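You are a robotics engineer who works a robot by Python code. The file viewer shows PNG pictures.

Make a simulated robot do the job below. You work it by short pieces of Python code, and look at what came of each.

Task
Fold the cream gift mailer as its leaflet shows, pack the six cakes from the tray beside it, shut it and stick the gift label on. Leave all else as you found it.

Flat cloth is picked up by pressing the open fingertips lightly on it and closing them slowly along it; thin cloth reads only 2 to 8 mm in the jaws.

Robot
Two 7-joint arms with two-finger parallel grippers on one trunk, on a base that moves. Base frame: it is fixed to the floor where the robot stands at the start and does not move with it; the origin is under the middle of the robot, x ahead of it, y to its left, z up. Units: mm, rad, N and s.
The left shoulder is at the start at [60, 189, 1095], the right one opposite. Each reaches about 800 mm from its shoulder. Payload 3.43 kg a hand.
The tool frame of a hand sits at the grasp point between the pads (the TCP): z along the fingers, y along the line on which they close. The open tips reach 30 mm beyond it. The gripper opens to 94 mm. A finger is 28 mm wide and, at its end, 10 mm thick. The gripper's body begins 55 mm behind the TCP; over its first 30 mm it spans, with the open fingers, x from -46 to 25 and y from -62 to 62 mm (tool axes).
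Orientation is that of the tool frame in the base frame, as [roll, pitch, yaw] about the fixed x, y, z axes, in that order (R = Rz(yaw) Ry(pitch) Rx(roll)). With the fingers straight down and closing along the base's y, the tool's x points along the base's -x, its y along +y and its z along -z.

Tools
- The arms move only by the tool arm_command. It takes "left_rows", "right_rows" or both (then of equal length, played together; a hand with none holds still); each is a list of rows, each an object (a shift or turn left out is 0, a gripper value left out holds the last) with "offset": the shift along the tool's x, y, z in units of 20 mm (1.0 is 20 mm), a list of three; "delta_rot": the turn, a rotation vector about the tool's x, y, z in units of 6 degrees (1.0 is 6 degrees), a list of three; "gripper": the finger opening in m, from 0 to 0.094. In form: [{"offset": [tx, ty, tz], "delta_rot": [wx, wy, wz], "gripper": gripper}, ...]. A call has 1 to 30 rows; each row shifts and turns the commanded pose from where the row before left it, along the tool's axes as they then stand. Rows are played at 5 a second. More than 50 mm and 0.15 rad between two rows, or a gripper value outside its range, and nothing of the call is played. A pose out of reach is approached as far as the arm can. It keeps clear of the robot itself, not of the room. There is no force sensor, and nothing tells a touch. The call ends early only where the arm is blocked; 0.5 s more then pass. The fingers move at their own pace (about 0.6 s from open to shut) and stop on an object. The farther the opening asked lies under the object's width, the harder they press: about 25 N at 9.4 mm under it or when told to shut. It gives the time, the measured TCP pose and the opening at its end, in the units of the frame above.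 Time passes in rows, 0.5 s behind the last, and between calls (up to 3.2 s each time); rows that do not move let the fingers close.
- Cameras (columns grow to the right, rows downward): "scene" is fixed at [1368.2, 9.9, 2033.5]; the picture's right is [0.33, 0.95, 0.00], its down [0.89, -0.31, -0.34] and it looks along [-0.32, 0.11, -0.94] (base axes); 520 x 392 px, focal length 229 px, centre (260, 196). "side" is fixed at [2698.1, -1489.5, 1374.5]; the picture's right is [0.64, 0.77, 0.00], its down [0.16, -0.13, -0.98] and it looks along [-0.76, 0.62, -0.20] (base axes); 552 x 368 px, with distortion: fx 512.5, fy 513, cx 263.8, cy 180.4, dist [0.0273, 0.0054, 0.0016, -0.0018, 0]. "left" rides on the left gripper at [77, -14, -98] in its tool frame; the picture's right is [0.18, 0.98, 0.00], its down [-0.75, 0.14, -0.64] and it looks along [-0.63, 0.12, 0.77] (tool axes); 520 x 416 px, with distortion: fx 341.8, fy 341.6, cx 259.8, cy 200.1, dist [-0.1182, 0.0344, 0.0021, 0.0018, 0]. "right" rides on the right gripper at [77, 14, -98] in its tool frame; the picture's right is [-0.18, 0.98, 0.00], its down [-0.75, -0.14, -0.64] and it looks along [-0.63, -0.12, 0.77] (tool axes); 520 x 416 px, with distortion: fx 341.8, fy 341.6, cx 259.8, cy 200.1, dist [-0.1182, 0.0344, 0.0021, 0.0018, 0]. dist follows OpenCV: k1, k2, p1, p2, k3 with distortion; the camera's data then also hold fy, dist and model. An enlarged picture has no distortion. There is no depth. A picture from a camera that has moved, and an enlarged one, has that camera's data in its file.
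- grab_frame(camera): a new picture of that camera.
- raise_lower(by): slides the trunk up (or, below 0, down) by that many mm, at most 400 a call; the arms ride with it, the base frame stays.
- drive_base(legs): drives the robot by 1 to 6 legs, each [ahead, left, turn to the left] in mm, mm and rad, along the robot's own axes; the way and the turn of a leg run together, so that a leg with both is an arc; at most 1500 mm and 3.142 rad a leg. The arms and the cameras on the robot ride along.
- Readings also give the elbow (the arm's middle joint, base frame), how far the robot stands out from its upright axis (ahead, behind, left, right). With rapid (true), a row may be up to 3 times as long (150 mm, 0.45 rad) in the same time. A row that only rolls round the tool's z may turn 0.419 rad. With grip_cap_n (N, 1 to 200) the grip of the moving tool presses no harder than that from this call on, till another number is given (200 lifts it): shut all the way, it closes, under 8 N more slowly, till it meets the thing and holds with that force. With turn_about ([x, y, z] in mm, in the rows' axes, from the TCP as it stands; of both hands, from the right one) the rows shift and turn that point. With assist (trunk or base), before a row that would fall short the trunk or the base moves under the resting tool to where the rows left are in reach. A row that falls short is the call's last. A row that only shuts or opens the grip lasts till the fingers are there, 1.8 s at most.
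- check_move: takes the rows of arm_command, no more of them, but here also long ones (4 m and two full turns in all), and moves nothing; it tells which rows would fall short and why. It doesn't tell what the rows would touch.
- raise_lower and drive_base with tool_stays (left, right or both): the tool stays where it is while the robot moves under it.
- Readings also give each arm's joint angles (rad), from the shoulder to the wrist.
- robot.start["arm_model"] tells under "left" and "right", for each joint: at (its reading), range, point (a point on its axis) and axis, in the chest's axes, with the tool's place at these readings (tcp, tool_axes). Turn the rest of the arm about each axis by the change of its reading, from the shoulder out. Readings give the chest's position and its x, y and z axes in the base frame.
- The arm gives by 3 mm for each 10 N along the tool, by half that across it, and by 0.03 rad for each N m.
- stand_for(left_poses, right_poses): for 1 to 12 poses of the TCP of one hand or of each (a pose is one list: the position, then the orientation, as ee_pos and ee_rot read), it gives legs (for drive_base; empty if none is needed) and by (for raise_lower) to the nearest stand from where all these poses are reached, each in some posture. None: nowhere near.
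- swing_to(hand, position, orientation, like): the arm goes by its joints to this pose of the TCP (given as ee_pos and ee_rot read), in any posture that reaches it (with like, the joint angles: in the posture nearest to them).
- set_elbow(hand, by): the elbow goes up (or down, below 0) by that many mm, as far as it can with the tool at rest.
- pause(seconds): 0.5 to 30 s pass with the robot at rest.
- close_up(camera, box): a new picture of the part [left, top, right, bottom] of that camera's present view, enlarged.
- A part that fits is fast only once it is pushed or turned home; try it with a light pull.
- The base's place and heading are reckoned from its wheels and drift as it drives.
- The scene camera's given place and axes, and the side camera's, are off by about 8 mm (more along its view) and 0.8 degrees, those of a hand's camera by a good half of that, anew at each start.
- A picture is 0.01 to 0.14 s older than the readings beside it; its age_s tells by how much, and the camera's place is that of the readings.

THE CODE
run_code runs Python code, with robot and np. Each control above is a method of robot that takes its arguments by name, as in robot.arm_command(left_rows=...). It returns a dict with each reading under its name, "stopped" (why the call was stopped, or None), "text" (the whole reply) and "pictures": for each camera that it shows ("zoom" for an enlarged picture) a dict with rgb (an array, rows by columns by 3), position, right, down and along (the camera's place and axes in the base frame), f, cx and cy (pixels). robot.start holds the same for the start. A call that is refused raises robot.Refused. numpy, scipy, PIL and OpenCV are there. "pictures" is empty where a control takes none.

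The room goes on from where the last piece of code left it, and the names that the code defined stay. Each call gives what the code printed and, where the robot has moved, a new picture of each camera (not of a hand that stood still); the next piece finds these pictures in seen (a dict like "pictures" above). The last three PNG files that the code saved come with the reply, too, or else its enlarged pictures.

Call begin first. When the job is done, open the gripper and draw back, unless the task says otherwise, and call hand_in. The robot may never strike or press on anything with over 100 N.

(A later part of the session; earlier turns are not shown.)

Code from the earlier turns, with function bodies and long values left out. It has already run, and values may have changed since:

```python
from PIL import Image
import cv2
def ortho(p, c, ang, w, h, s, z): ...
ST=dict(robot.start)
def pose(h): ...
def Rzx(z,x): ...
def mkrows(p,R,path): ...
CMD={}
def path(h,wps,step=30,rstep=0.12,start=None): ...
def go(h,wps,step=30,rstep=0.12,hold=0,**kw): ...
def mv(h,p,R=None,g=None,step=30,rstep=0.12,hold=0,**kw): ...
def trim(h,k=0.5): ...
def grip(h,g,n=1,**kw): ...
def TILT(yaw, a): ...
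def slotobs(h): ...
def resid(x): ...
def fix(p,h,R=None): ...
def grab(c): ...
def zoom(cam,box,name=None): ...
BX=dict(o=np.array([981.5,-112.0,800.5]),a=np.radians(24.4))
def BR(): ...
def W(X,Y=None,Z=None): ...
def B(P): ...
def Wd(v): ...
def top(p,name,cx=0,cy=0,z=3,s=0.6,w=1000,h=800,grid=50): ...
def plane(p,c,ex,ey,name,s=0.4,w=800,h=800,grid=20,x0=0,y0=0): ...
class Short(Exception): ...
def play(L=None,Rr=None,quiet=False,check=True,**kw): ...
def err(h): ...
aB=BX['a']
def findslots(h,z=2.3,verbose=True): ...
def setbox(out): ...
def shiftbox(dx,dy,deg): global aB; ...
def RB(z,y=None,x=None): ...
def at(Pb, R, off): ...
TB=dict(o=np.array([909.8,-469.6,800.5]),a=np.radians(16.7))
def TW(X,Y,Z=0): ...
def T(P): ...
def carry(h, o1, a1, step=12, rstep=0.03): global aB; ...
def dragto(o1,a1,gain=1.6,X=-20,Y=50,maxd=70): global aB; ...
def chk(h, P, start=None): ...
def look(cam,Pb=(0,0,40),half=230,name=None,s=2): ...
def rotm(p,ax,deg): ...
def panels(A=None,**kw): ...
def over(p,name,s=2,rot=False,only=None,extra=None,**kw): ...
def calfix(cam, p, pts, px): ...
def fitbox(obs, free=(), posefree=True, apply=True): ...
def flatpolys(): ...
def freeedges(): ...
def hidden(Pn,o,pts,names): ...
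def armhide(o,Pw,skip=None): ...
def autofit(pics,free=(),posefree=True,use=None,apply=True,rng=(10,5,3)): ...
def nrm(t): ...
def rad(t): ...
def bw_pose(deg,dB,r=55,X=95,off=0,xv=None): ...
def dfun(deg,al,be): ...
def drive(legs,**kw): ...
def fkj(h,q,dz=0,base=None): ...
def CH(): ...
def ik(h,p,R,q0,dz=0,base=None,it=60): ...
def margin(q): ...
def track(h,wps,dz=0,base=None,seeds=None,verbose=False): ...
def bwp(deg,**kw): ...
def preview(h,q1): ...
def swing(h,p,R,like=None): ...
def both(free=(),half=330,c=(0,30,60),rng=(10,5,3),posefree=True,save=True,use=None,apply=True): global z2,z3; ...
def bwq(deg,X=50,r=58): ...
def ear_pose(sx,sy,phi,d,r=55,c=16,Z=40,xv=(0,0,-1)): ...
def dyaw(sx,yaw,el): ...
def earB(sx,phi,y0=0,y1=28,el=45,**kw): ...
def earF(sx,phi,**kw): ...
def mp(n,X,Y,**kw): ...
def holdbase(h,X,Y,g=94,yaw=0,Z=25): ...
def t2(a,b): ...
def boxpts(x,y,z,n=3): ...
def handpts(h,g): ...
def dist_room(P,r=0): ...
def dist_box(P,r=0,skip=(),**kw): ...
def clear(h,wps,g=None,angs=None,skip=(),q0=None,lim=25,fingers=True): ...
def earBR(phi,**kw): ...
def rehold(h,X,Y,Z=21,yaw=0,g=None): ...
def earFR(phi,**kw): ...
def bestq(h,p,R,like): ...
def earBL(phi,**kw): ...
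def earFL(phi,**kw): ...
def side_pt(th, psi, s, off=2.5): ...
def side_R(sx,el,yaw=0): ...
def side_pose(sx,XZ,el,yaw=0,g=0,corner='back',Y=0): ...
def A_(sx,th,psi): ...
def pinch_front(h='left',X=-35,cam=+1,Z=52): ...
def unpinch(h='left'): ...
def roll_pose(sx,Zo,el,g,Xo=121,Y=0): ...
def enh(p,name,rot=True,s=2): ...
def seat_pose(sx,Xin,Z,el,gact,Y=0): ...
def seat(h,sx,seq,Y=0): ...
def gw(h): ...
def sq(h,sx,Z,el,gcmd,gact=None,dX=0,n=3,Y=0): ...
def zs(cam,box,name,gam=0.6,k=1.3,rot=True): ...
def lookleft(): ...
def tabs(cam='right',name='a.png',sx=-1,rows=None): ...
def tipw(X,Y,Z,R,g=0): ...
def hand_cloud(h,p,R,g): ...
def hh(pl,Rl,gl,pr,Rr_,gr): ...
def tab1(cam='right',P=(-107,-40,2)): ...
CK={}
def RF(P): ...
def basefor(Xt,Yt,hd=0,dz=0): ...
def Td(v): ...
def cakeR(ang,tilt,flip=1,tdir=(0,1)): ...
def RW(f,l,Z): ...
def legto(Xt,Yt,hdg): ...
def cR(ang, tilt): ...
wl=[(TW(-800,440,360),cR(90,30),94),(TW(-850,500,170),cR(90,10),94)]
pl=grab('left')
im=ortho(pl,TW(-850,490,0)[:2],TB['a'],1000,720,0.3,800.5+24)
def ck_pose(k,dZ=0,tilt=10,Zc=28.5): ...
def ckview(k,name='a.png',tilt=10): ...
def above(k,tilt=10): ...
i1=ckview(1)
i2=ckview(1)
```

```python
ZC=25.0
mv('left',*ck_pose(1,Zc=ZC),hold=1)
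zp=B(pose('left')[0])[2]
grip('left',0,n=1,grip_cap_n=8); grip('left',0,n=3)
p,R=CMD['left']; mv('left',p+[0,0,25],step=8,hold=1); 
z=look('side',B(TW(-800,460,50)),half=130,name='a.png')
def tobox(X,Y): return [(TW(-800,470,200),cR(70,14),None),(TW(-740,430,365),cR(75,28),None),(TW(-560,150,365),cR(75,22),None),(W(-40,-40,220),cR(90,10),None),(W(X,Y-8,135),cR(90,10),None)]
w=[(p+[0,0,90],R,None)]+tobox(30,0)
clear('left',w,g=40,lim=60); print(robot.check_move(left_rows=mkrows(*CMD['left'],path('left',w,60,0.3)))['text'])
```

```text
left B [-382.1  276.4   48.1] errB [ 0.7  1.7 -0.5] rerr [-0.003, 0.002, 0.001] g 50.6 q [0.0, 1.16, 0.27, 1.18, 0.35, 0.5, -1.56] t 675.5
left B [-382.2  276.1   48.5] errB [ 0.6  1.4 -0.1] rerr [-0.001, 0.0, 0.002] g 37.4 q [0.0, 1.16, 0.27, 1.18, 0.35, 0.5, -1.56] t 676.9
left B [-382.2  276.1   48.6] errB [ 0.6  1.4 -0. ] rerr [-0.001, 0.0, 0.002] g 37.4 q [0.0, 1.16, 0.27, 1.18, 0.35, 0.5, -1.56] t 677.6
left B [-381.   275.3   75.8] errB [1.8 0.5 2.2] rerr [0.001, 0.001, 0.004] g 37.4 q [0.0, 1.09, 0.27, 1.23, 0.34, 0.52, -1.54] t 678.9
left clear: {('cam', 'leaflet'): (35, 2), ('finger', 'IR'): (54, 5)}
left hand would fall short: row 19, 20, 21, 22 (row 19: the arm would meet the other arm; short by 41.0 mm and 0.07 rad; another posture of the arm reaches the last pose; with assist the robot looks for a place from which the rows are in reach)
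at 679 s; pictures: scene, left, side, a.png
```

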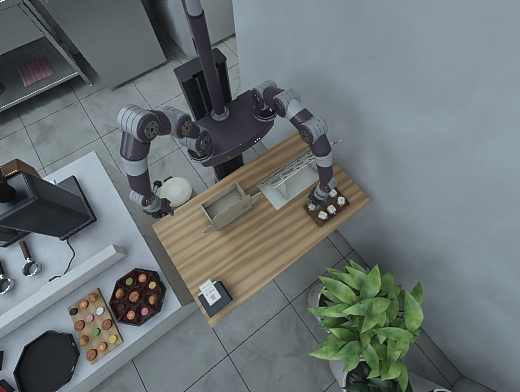

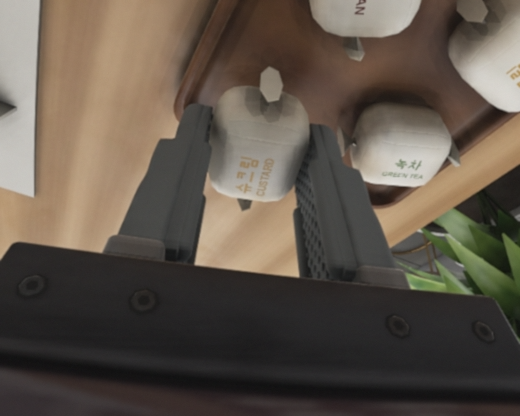

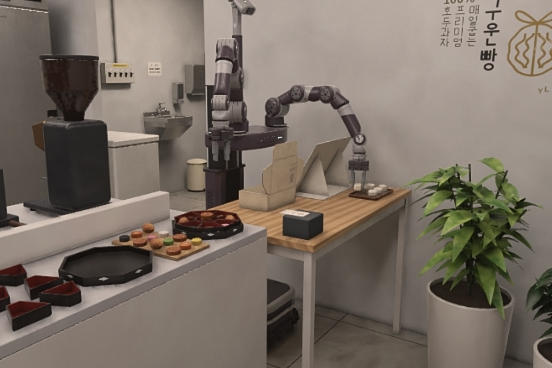

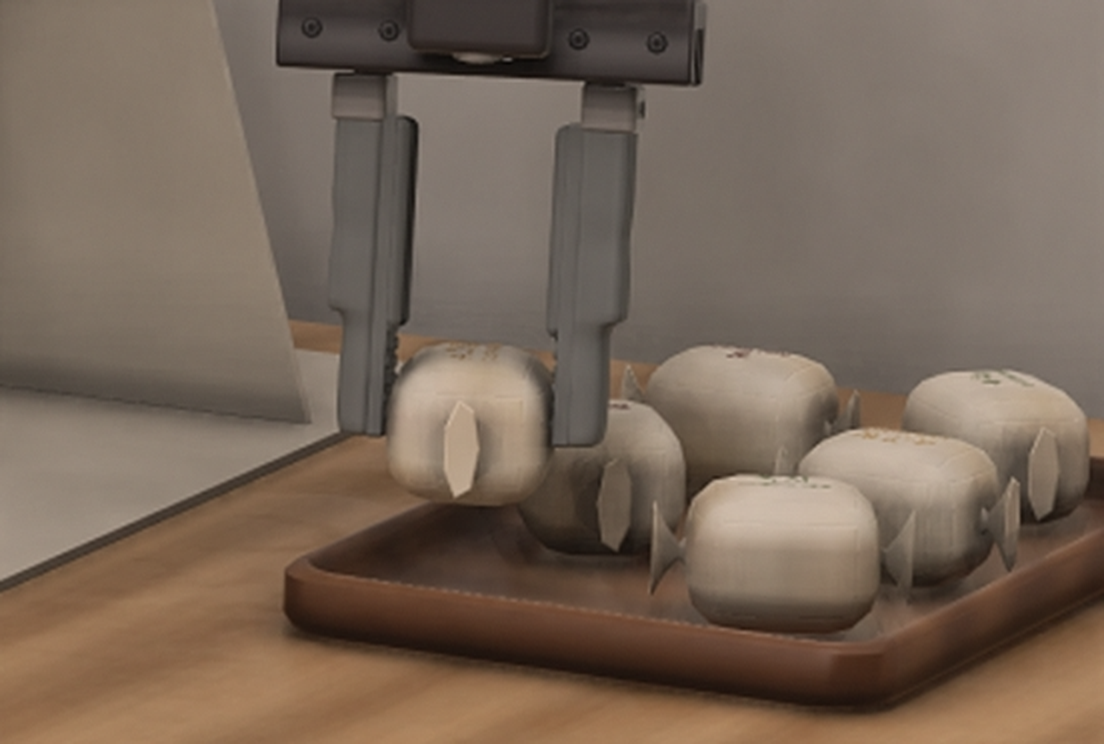

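```python
def pl_pose(X,Y,dZ=0,tilt=10,ang=0):
    R=cR(ang+np.degrees(aB-TB['a']),tilt); return W(X,Y,ZC-4.5+dZ)-R@np.array([0,0,24.]),R
def tobox(X,Y): return [(TW(-790,470,200),cR(30,14),None),(TW(-730,430,365),cR(45,28),None),(TW(-540,160,365),cR(10,20),None),(W(-40,-10,230),cR(0,10),None),(*pl_pose(X,-5,95),None)]
p,R=CMD['left']
for X,Y in ((61,27),(61,-33),(-61,27)):
    w=[(p+[0,0,70],R,None)]+tobox(X,Y)+[(*pl_pose(X,Y,70),None),(*pl_pose(X,Y),None)]
    clear('left',w,g=44,lim=45); print(robot.check_move(left_rows=mkrows(*CMD['left'],path('left',w,60,0.3)))['text'])
```

```text
left clear: {('finger', 'Bk'): (13, 7), ('finger', 'lid'): (16, 7), ('finger', 'BR'): (36, 7), ('finger', 'SR'): (39, 7), ('finger', 'IR'): (32, 7), ('body', 'lid'): (6, 7), ('body', 'tuck'): (16, 6), ('body', 'LR'): (31, 7), ('arm', 'tuck'): (21, 7), ('finger', 'FR'): (37, 7), ('finger', 'LR'): (36, 6), ('arm', 'lid'): (23, 7), ('finger', 'table'): (13, 7), ('finger', 'base'): (10, 7), ('body', 'Bk'): (18, 7), ('finger', 'apron'): (42, 7), ('body', 'BR'): (42, 7), ('body', 'SR'): (40, 7), ('body', 'IR'): (37, 7)}
every row is in reach
left clear: {('finger', 'F'): (4, 7), ('finger', 'FR'): (36, 7), ('finger', 'SR'): (39, 7), ('finger', 'IR'): (32, 7), ('finger', 'BR'): (37, 7), ('finger', 'table'): (13, 7), ('finger', 'base'): (10, 7), ('body', 'F'): (17, 7), ('finger', 'apron'): (42, 7), ('body', 'FR'): (42, 7), ('body', 'SR'): (40, 7), ('body', 'IR'): (37, 7), ('cam', 'F'): (35, 7)}
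every row is in reach
left clear: {('finger', 'IL'): (23, 7), ('finger', 'Bk'): (13, 7), ('finger', 'lid'): (16, 7), ('finger', 'FL'): (27, 7), ('finger', 'BL'): (27, 7), ('finger', 'LL'): (23, 7), ('finger', 'SL'): (30, 7), ('body', 'lid'): (6, 7), ('body', 'tuck'): (16, 6), ('body', 'LL'): (8, 7), ('arm', 'tuck'): (21, 7), ('arm', 'lid'): (23, 7), ('arm', 'LL'): (24, 7), ('finger', 'table'): (13, 7), ('finger', 'base'): (10, 7), ('body', 'Bk'): (18, 7), ('body', 'BL'): (23, 7), ('body', 'SL'): (22, 7), ('body', 'IL'): (18, 7), ('cam', 'leaflet'): (31, 7), ('finger', 'apron'): (42, 7), ('body', 'FL'): (26, 7)}
every row is in reach
at 679 s; pictures: scene, side
```

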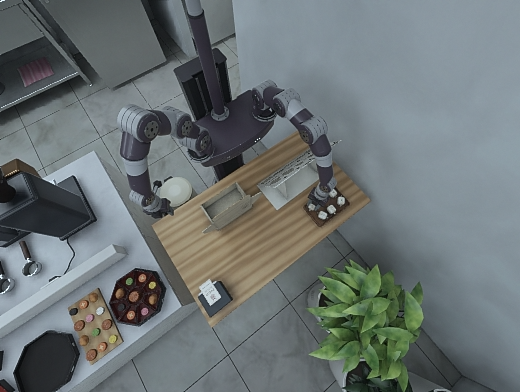

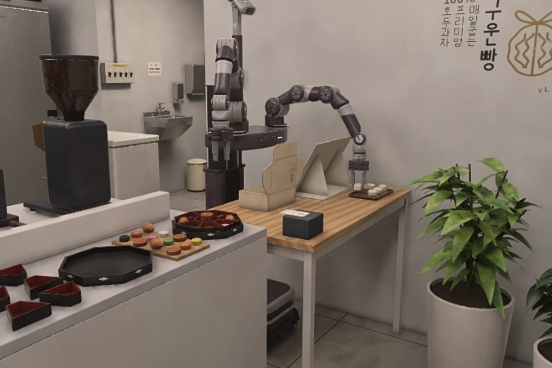

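```python
go('left',[(p+[0,0,70],R,None)]+tobox(40,0),step=28,rstep=0.12,hold=2)
pl=grab('left'); over(pl,'a.png',rot=True)
pr=grab('right'); over(pr,'b.png',rot=True)
```

```text
left B [ 35.2  -4.1 138.9] errB [-0.6  0.9 -0.2] rerr [-0.001, 0.001, 0.006] g 37.4 q [-1.11, 0.89, 0.29, 1.39, 0.19, 0.42, -0.63] t 688.0
at 688 s; pictures: scene, left, side, a.png, b.png
```

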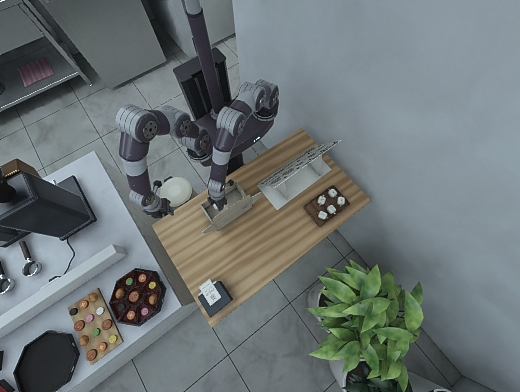

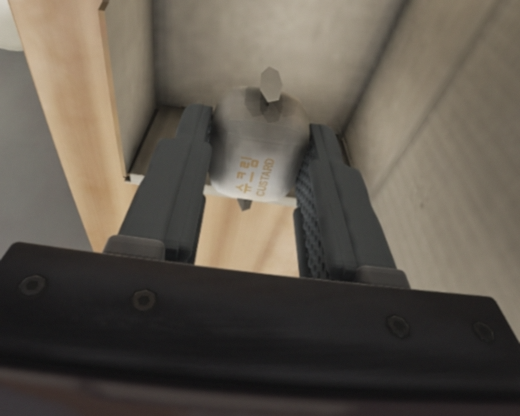

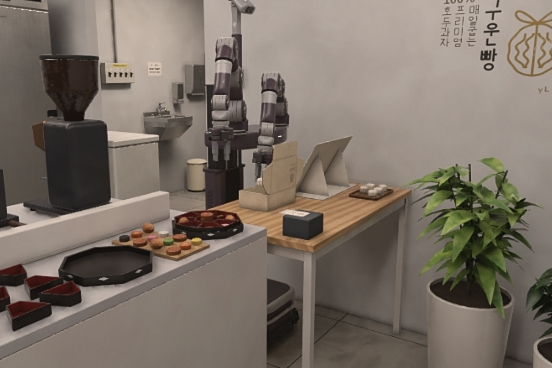

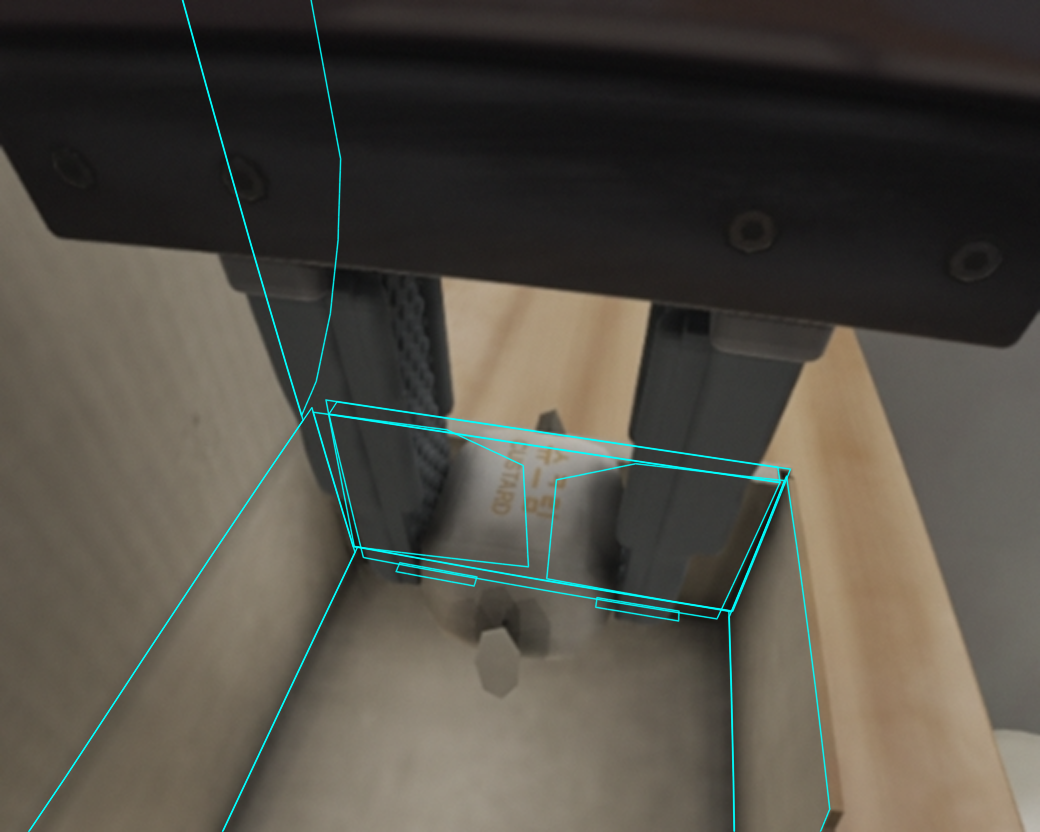

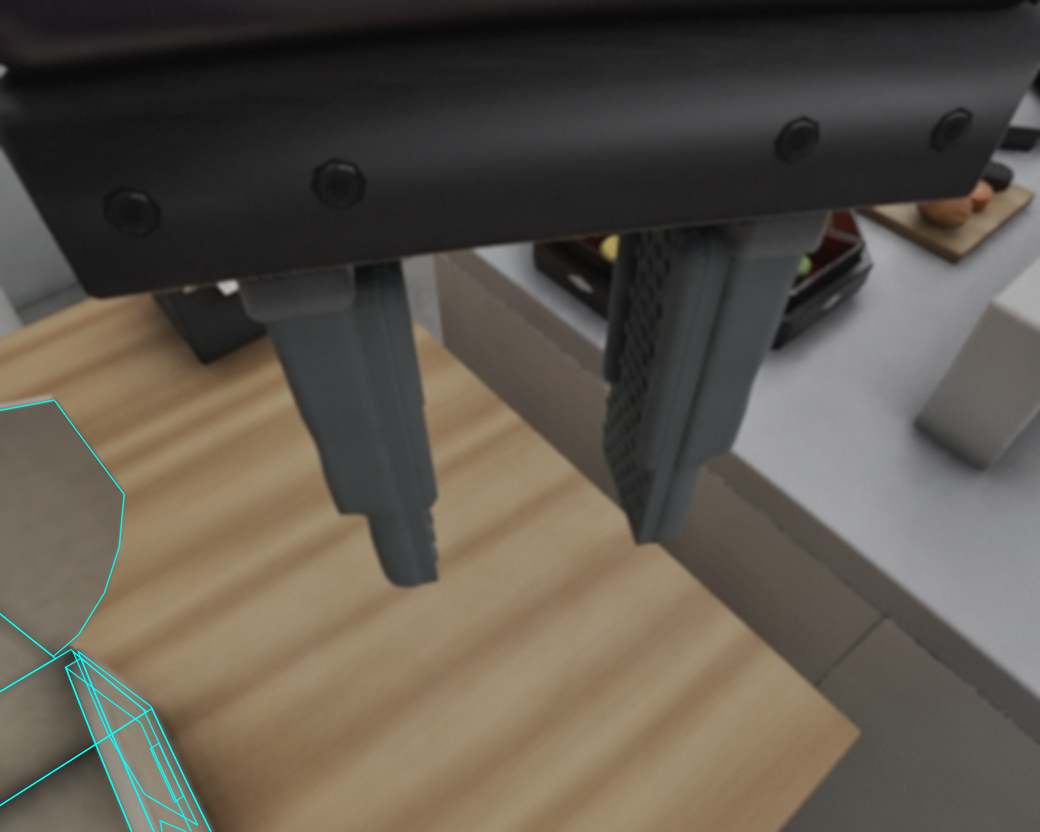

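```python
def place(X,Y):
    go('left',[(*pl_pose(X,Y,70),None)],step=20,hold=1,quiet=True); trim('left')
    go('left',[(*pl_pose(X,Y,12),None)],step=15,hold=1,quiet=True)
    go('left',[(*pl_pose(X,Y,0),None)],step=5,hold=2)
    grip('left',44,n=3,quiet=True)
    go('left',[(*pl_pose(X,Y,30),None)],step=8,quiet=True)
    go('left',[(*pl_pose(X,Y,70),None),(*pl_pose(X,-5,95),None)],step=20,hold=1,quiet=True)
place(61,26)
pl=grab('left'); over(pl,'a.png',rot=True)
```

```text
left B [57.5 27.1 46.5] errB [0.7 1.1 2.4] rerr [-0.001, -0.001, -0.002] g 37.4 q [-1.07, 1.24, 0.24, 1.07, 0.2, 0.45, -0.68] t 691.9
at 695 s; pictures: scene, left, side, a.png
```

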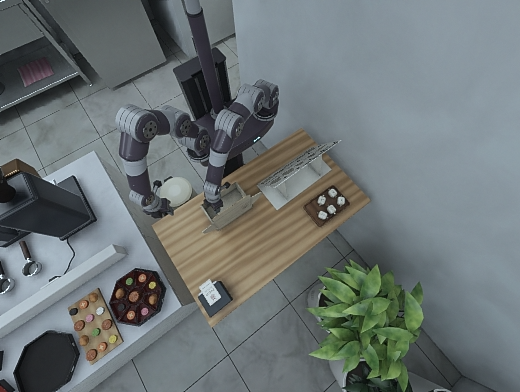

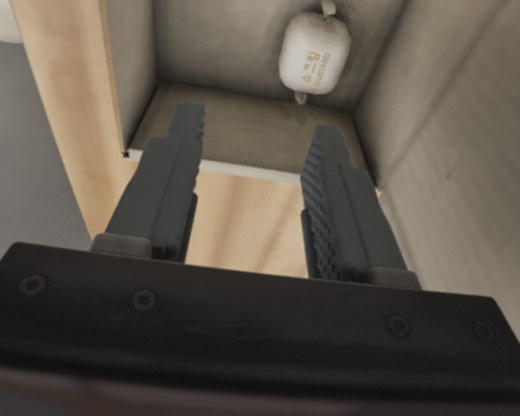

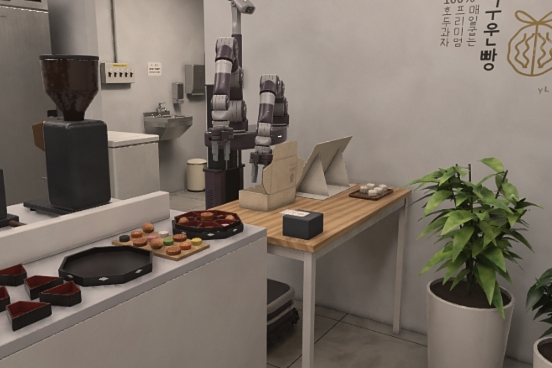

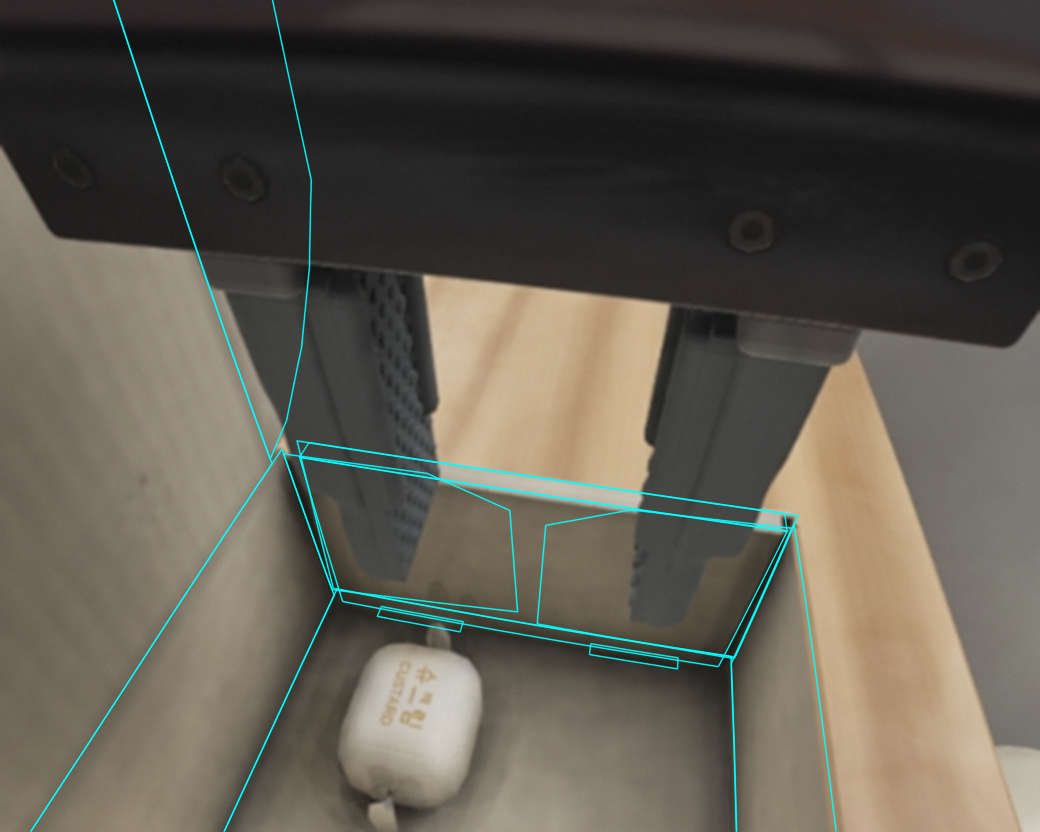

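```python
def totray(k,tilt=10):
    w=tobox(0,0)[:4][::-1]
    c,ang=CK[k]
    w[-1]=(TW(-800,475,200),cR(0.5*(30+ang),14),None)
    clear('left',w,lim=28)
    go('left',w,step=35,rstep=0.13,quiet=True); above(k,tilt)
totray(6)
Image.fromarray(ckview(6)).resize((900,900)).save('a.png')
```

```text
left clear: {}
left clear: {('finger', 'table'): (21, 2)}
at 703 s; pictures: scene, left, side, a.png
```

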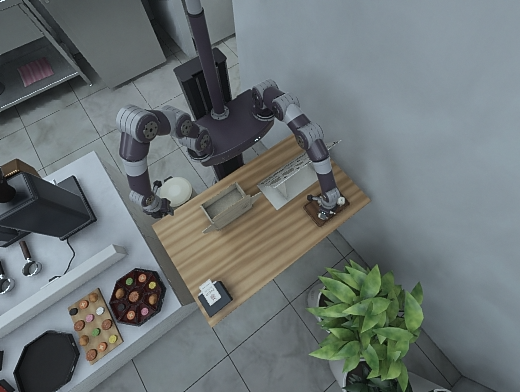

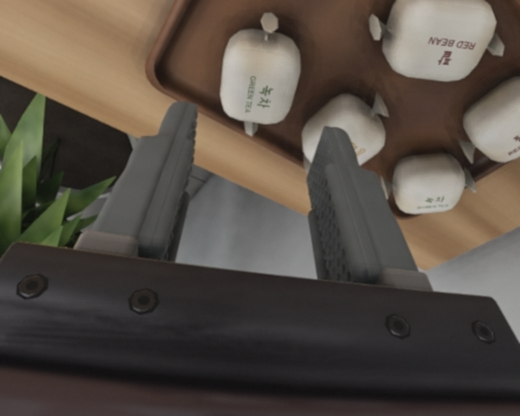

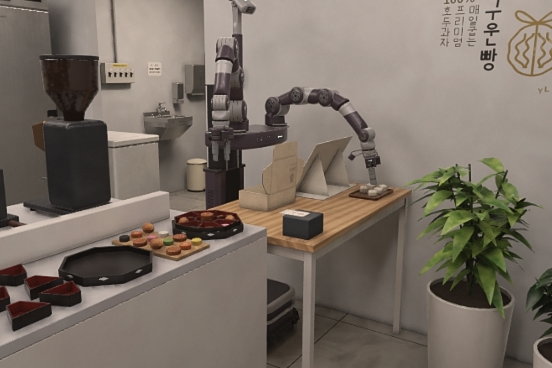

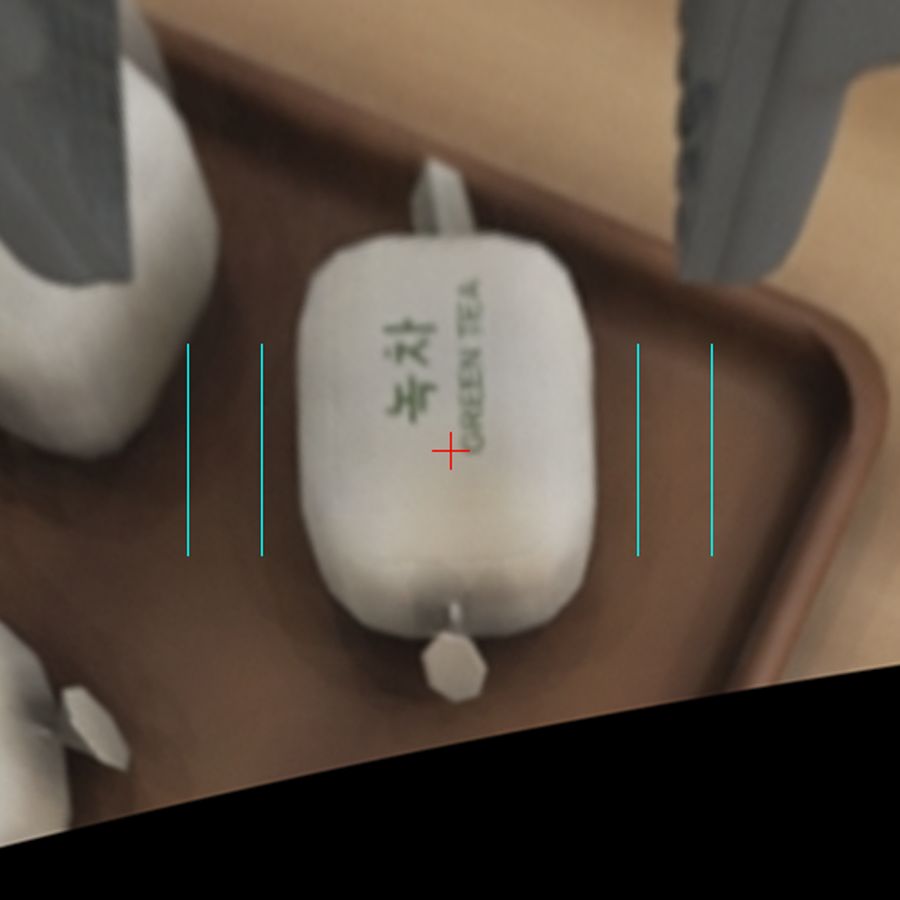

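```python
def pick(k,g=50,off=(0,0),tilt=10):
    p,R=ck_pose(k,Zc=ZC,tilt=tilt); c,ang=CK[k]; a=np.radians(ang)
    p=p+Td(off[0]*np.array([np.sin(a),-np.cos(a),0])+off[1]*np.array([np.cos(a),np.sin(a),0]))
    mv('left',p+[0,0,35],R,g=g,step=10,hold=2,quiet=True); trim('left')
    mv('left',p,R,step=8,hold=2)
    grip('left',0,n=1,grip_cap_n=8,quiet=True); grip('left',0,n=2,quiet=True)
    mv('left',p+[0,0,24],step=8,hold=1)
    assert 34<gw('left')<42, 'grip'
def carrycake(X,Y,k,tilt=10):
    p,R=CMD['left']; w=tobox(X,Y); c,ang=CK[k]; w[0]=(TW(-800,475,200),cR(0.5*(30+ang),14),None)
    w[-1]=(*pl_pose(X,-5,95,tilt),None)
    w=[(p+[0,0,60],R,None)]+w
    clear('left',w,g=40,lim=22); go('left',w,step=28,rstep=0.12,hold=1)
    assert 34<gw('left')<42, 'grip'
pick(6,46,(0.3,-1.5))
carrycake(0,26,6); place(0,26)
pl=grab('left'); over(pl,'a.png',rot=True)
z=look('scene',B(TW(-620,330,20)),half=420,name='b.png')
```

```text
left B [-394.6  341.7   50.1] errB [-1.9 -0.2  1.5] rerr [-0.005, -0.0, 0.001] g 45.8 q [-0.07, 1.34, 0.19, 0.87, -0.14, 0.59, 0.59] t 705.3
left B [-392.1  341.4   72.2] errB [ 0.6 -0.4 -0.4] rerr [-0.003, -0.004, 0.001] g 37.4 q [-0.07, 1.26, 0.2, 0.93, -0.14, 0.6, 0.58] t 707.8
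left clear: {}
left B [ -6.7  -4.4 141.3] errB [-2.5  0.6  2.2] rerr [-0.002, -0.004, -0.006] g 37.4 q [-1.06, 0.71, 0.47, 1.47, 0.26, 0.35, -0.76] t 716.8
left B [-3.4 26.6 46. ] errB [0.8 0.6 1.9] rerr [-0.005, 0.001, 0.004] g 37.4 q [-1.0, 1.01, 0.48, 1.22, 0.33, 0.3, -0.88] t 720.2
at 724 s; pictures: scene, left, side, a.png, b.png
```

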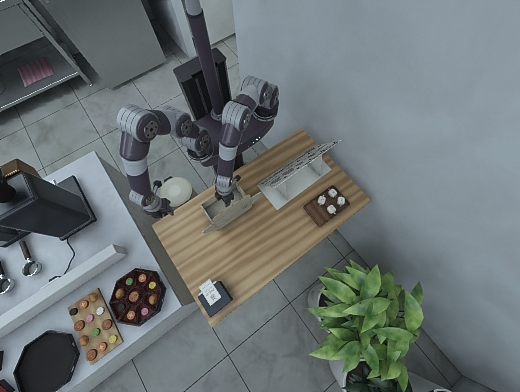

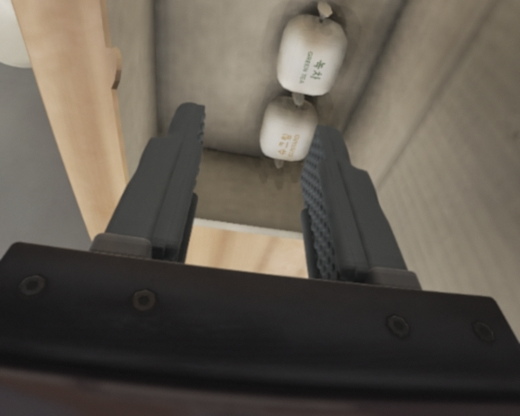

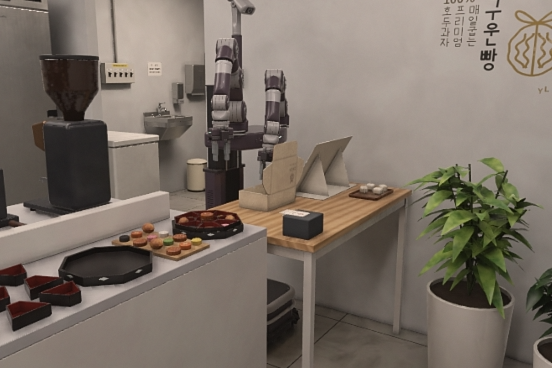

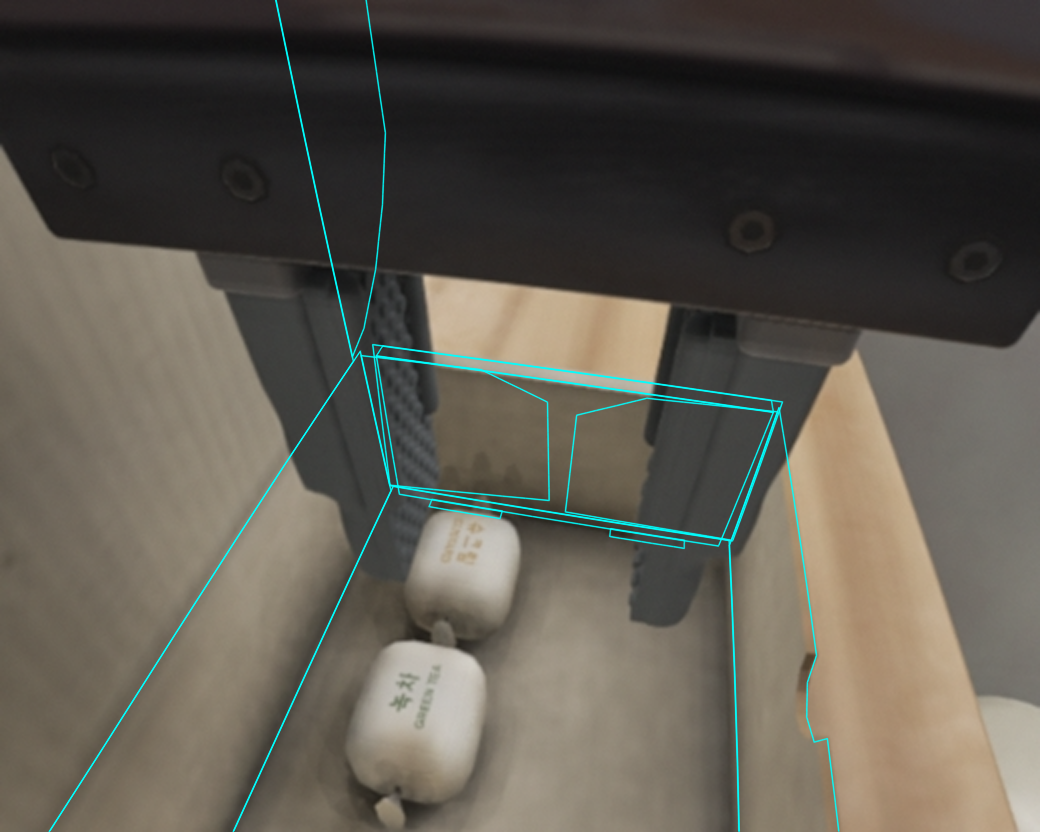

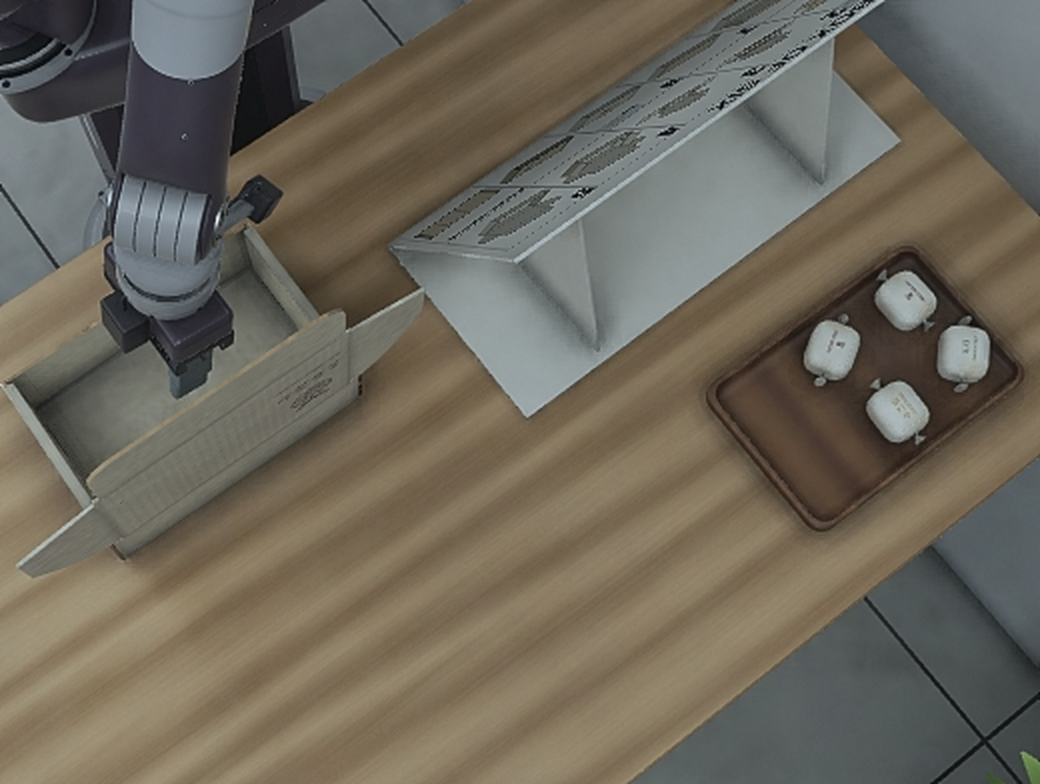

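```python
totray(5); i1=ckview(5)
pick(5,50,(0,0)); carrycake(61,-31,5); place(61,-31)
pl=grab('left'); over(pl,'a.png',rot=True)
totray(2); i2=ckview(2)
Image.fromarray(np.concatenate([i1,i2],1)).save('b.png')
```

```text
left clear: {}
left clear: {('finger', 'table'): (21, 2)}
left B [-456.5  345.6   50.1] errB [ 1.1 -0.1  1.5] rerr [-0.0, 0.003, -0.001] g 49.5 q [0.09, 1.31, 0.23, 0.84, 0.05, 0.58, -0.2] t 733.2
left B [-458.   345.4   73. ] errB [-0.5 -0.3  0.4] rerr [0.002, 0.001, -0.001] g 37.5 q [0.09, 1.24, 0.24, 0.89, 0.05, 0.6, -0.2] t 735.9
left clear: {}
left B [ 54.5  -6.8 140.9] errB [-2.3 -1.8  1.8] rerr [-0.005, 0.003, 0.002] g 37.5 q [-1.13, 0.87, 0.4, 1.22, 0.16, 0.51, -0.58] t 745.3
left B [ 56.4 -29.8  45.3] errB [-0.4  1.2  1.2] rerr [-0.001, -0.002, -0.008] g 37.5 q [-1.18, 1.09, 0.44, 1.09, 0.2, 0.36, -0.59] t 748.4
left clear: {}
left clear: {('finger', 'table'): (21, 2)}
at 760 s; pictures: scene, left, side, a.png, b.png
```

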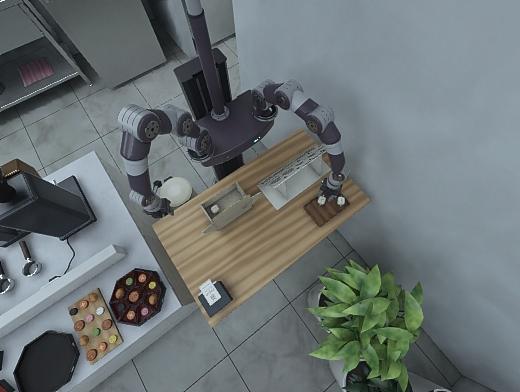

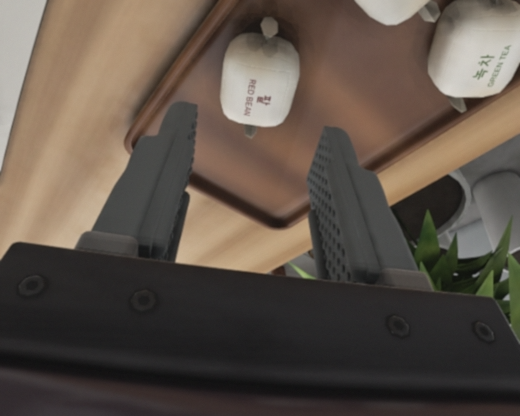

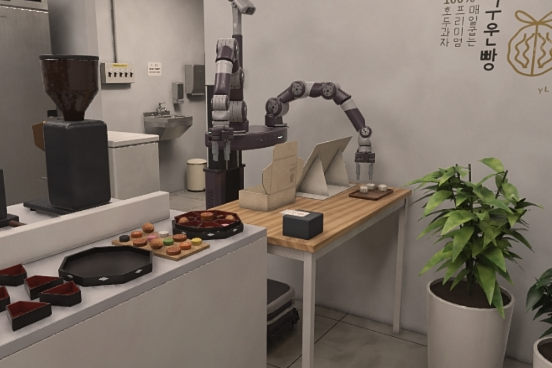

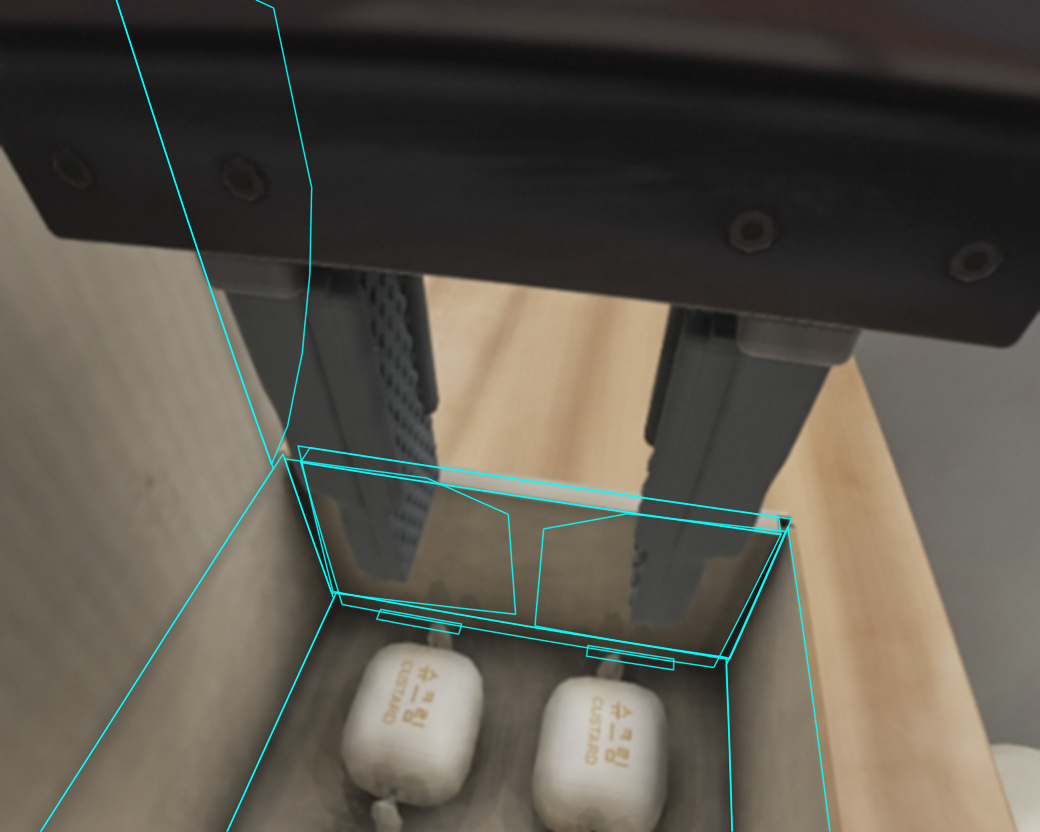

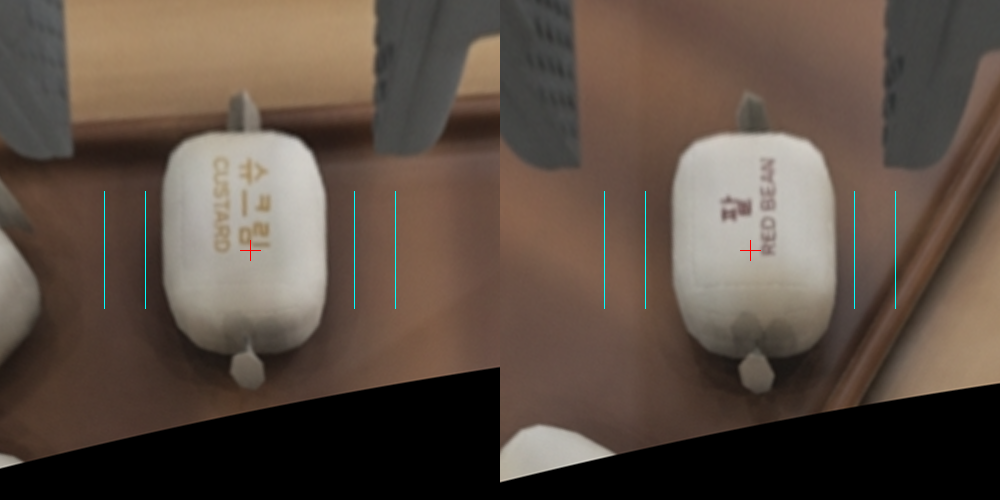

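```python
pick(2,50,(1,0)); carrycake(-61,26,2); place(-61,26)
pl=grab('left'); over(pl,'a.png',rot=True)
totray(3); i2=ckview(3)
Image.fromarray(i2).save('b.png')
```

```text
left B [-450.9  275.1   48.8] errB [ 1.2 -0.6  0.2] rerr [0.001, -0.002, -0.005] g 49.3 q [0.14, 1.09, 0.44, 1.04, 0.33, 0.53, -1.49] t 762.4
left B [-450.3  275.3   72.4] errB [ 1.8 -0.3 -0.2] rerr [0.001, -0.0, 0.004] g 37.5 q [0.14, 1.02, 0.45, 1.09, 0.32, 0.54, -1.47] t 765.2
left clear: {}
left B [-64.8  -5.5 137.2] errB [ 0.4 -0.5 -1.9] rerr [0.002, -0.004, 0.005] g 37.5 q [-0.99, 0.52, 0.67, 1.57, 0.41, 0.25, -0.98] t 774.5
left B [-63.6  27.7  45.8] errB [1.5 1.7 1.7] rerr [0.001, -0.003, 0.003] g 37.5 q [-0.92, 0.79, 0.76, 1.26, 0.54, 0.21, -1.18] t 777.8
left clear: {}
left clear: {('cam', 'leaflet'): (23, 0), ('finger', 'table'): (21, 2)}
at 789 s; pictures: scene, left, side, a.png, b.png
```

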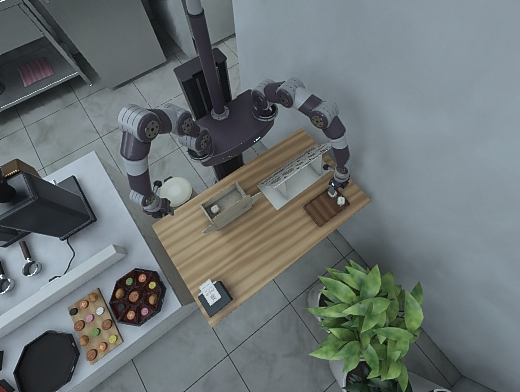

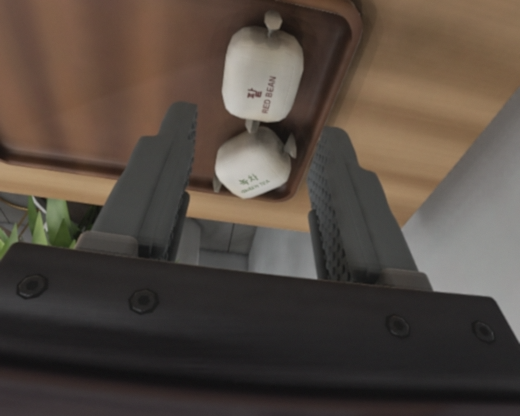

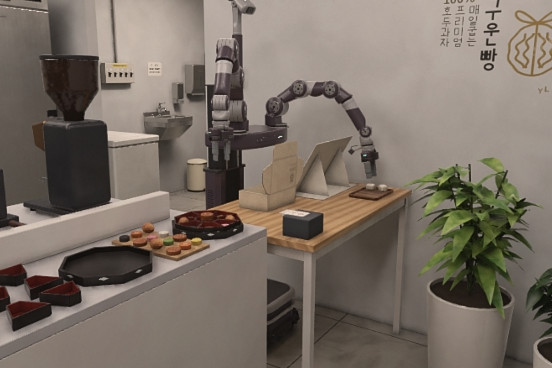

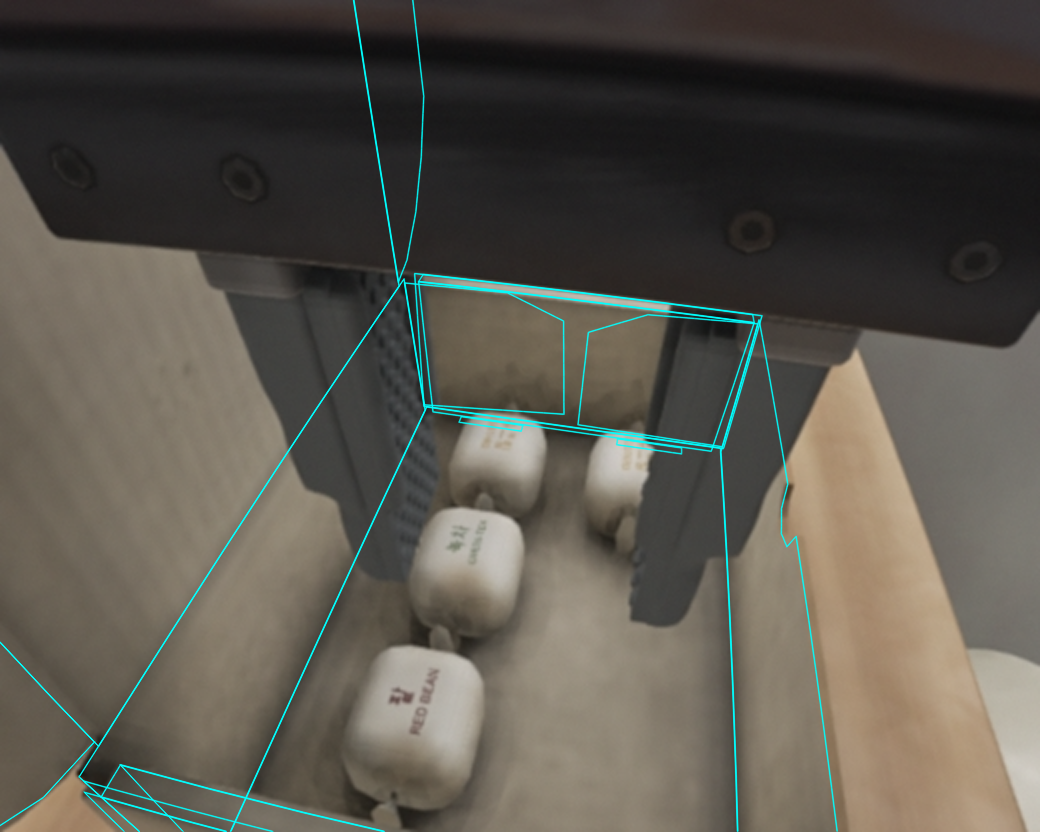

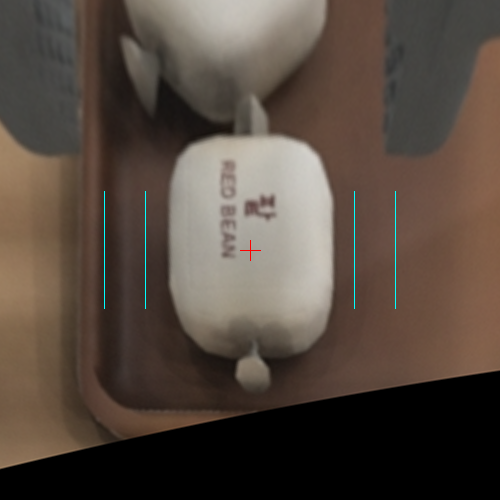

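```python
pick(3,50,(0,0))
p,R=CMD['left']; go('left',[(p+[0,0,25],R,None),(p+Td([10,25,40]),R,None)],step=15,quiet=True)
p,R=CMD['left']; w=tobox(-61,-31); w[0]=(TW(-810,490,200),cR(55,14),None)
clear('left',w,g=40,lim=30); go('left',w,step=28,rstep=0.12,hold=1)
place(-61,-31)
pl=grab('left'); over(pl,'a.png',rot=True)
totray(4,12); i2=ckview(4)
Image.fromarray(i2).save('b.png')
```

```text
left B [-524.   281.1   48.3] errB [ 3.3  3.  -0.3] rerr [-0.001, 0.004, -0.002] g 49.3 q [0.24, 1.09, 0.43, 1.08, 0.1, 0.37, -0.33] t 791.8
left B [-526.3  281.2   75.5] errB [1.  3.2 2.9] rerr [-0.002, -0.003, -0.004] g 37.5 q [0.24, 1.02, 0.43, 1.13, 0.11, 0.4, -0.34] t 794.7
left clear: {}
left B [-64.1  -1.7 140.1] errB [1.1 3.3 1. ] rerr [-0.002, -0.002, 0.004] g 37.5 q [-0.98, 0.53, 0.64, 1.58, 0.41, 0.26, -0.98] t 805.2
left B [-64.3 -32.3  46.8] errB [ 0.9 -1.3  2.7] rerr [-0.002, 0.001, -0.003] g 37.5 q [-1.04, 0.66, 0.94, 1.28, 0.67, 0.14, -1.2] t 808.3
left clear: {}
left clear: {('finger', 'table'): (21, 2)}
at 821 s; pictures: scene, left, side, a.png, b.png
```

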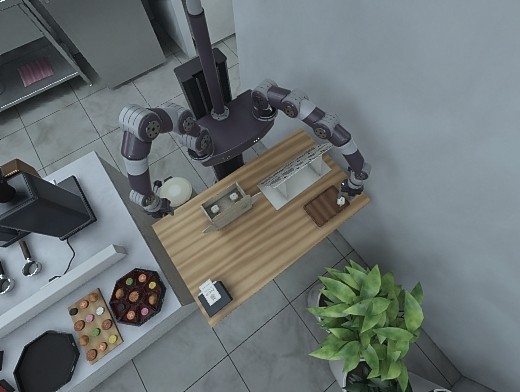

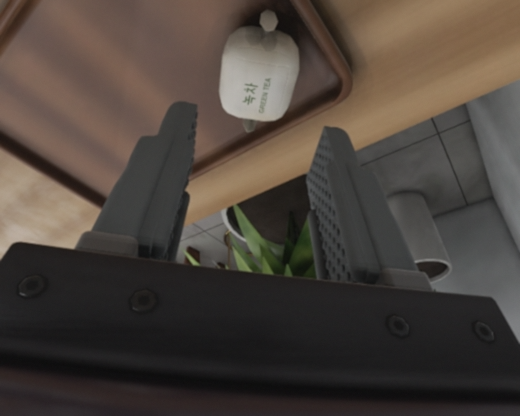

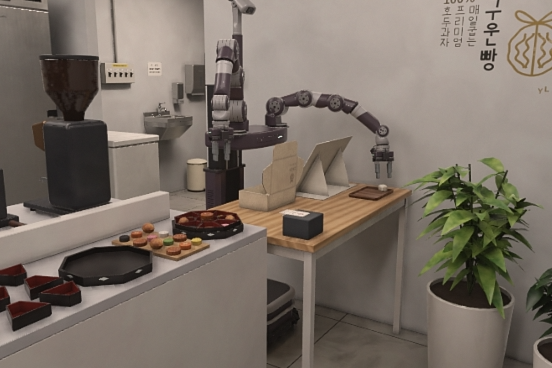

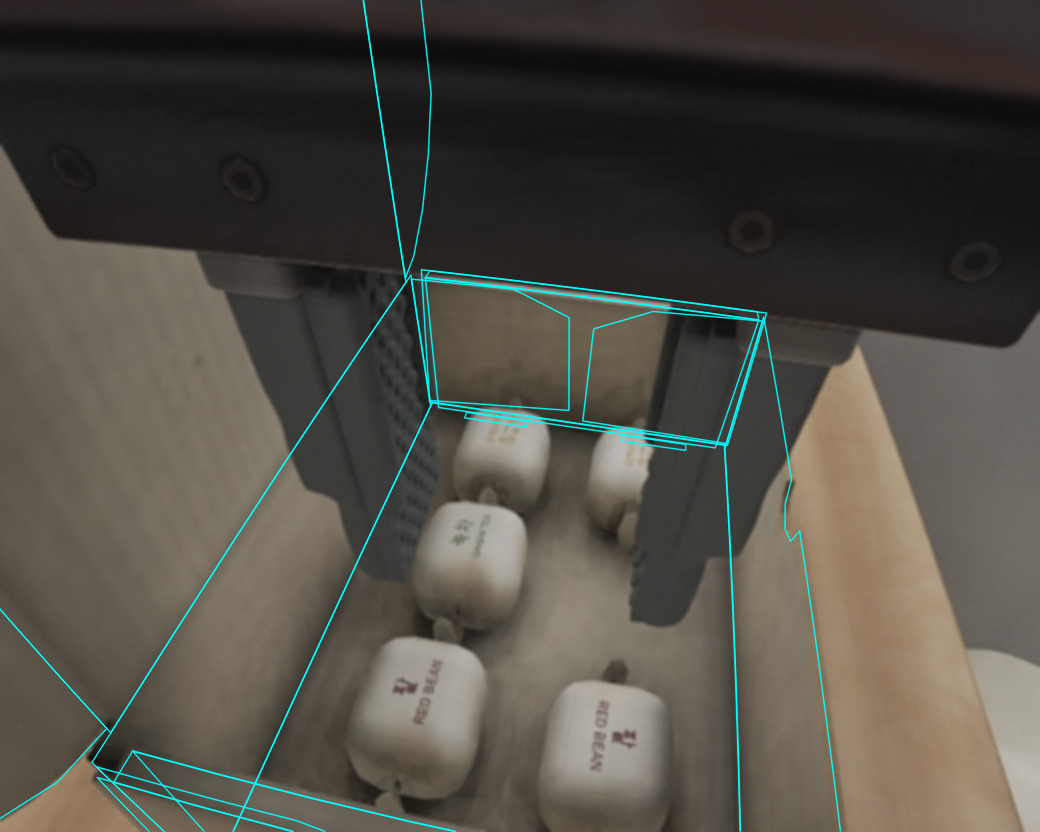

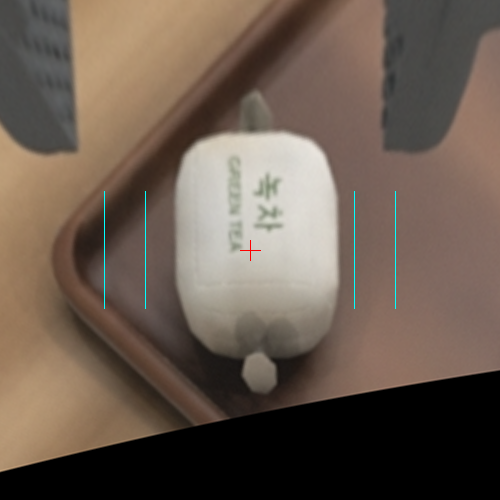

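```python
pick(4,50,(1.7,0),tilt=12); carrycake(0,-31,4,tilt=12)
go('left',[(*pl_pose(0,-31,55,12),None)],step=20,hold=2,quiet=True); trim('left')
z=look('scene',(0,-20,20),half=170,name='a.png')
pl=grab('left'); im=ortho(pl,BX['o'][:2],aB,1000,700,0.25,800.5+21); Image.fromarray(im).save('b.png')
```

```text
left B [-538.1  341.8   47.6] errB [-1.3  1.  -0.9] rerr [-0.004, 0.0, 0.002] g 49.4 q [0.28, 1.48, 0.15, 0.62, 0.26, 0.82, -1.28] t 823.0
left B [-536.3  342.3   73. ] errB [0.5 1.5 0.5] rerr [0.002, 0.003, -0.0] g 37.7 q [0.28, 1.37, 0.18, 0.69, 0.26, 0.81, -1.28] t 826.1
left clear: {}
left B [ -4.5  -3.8 135.6] errB [ 0.4  1.2 -3.4] rerr [0.0, 0.003, -0.001] g 37.7 q [-1.05, 0.67, 0.57, 1.41, 0.32, 0.33, -0.82] t 835.5
at 837 s; pictures: scene, left, side, a.png, b.png
```

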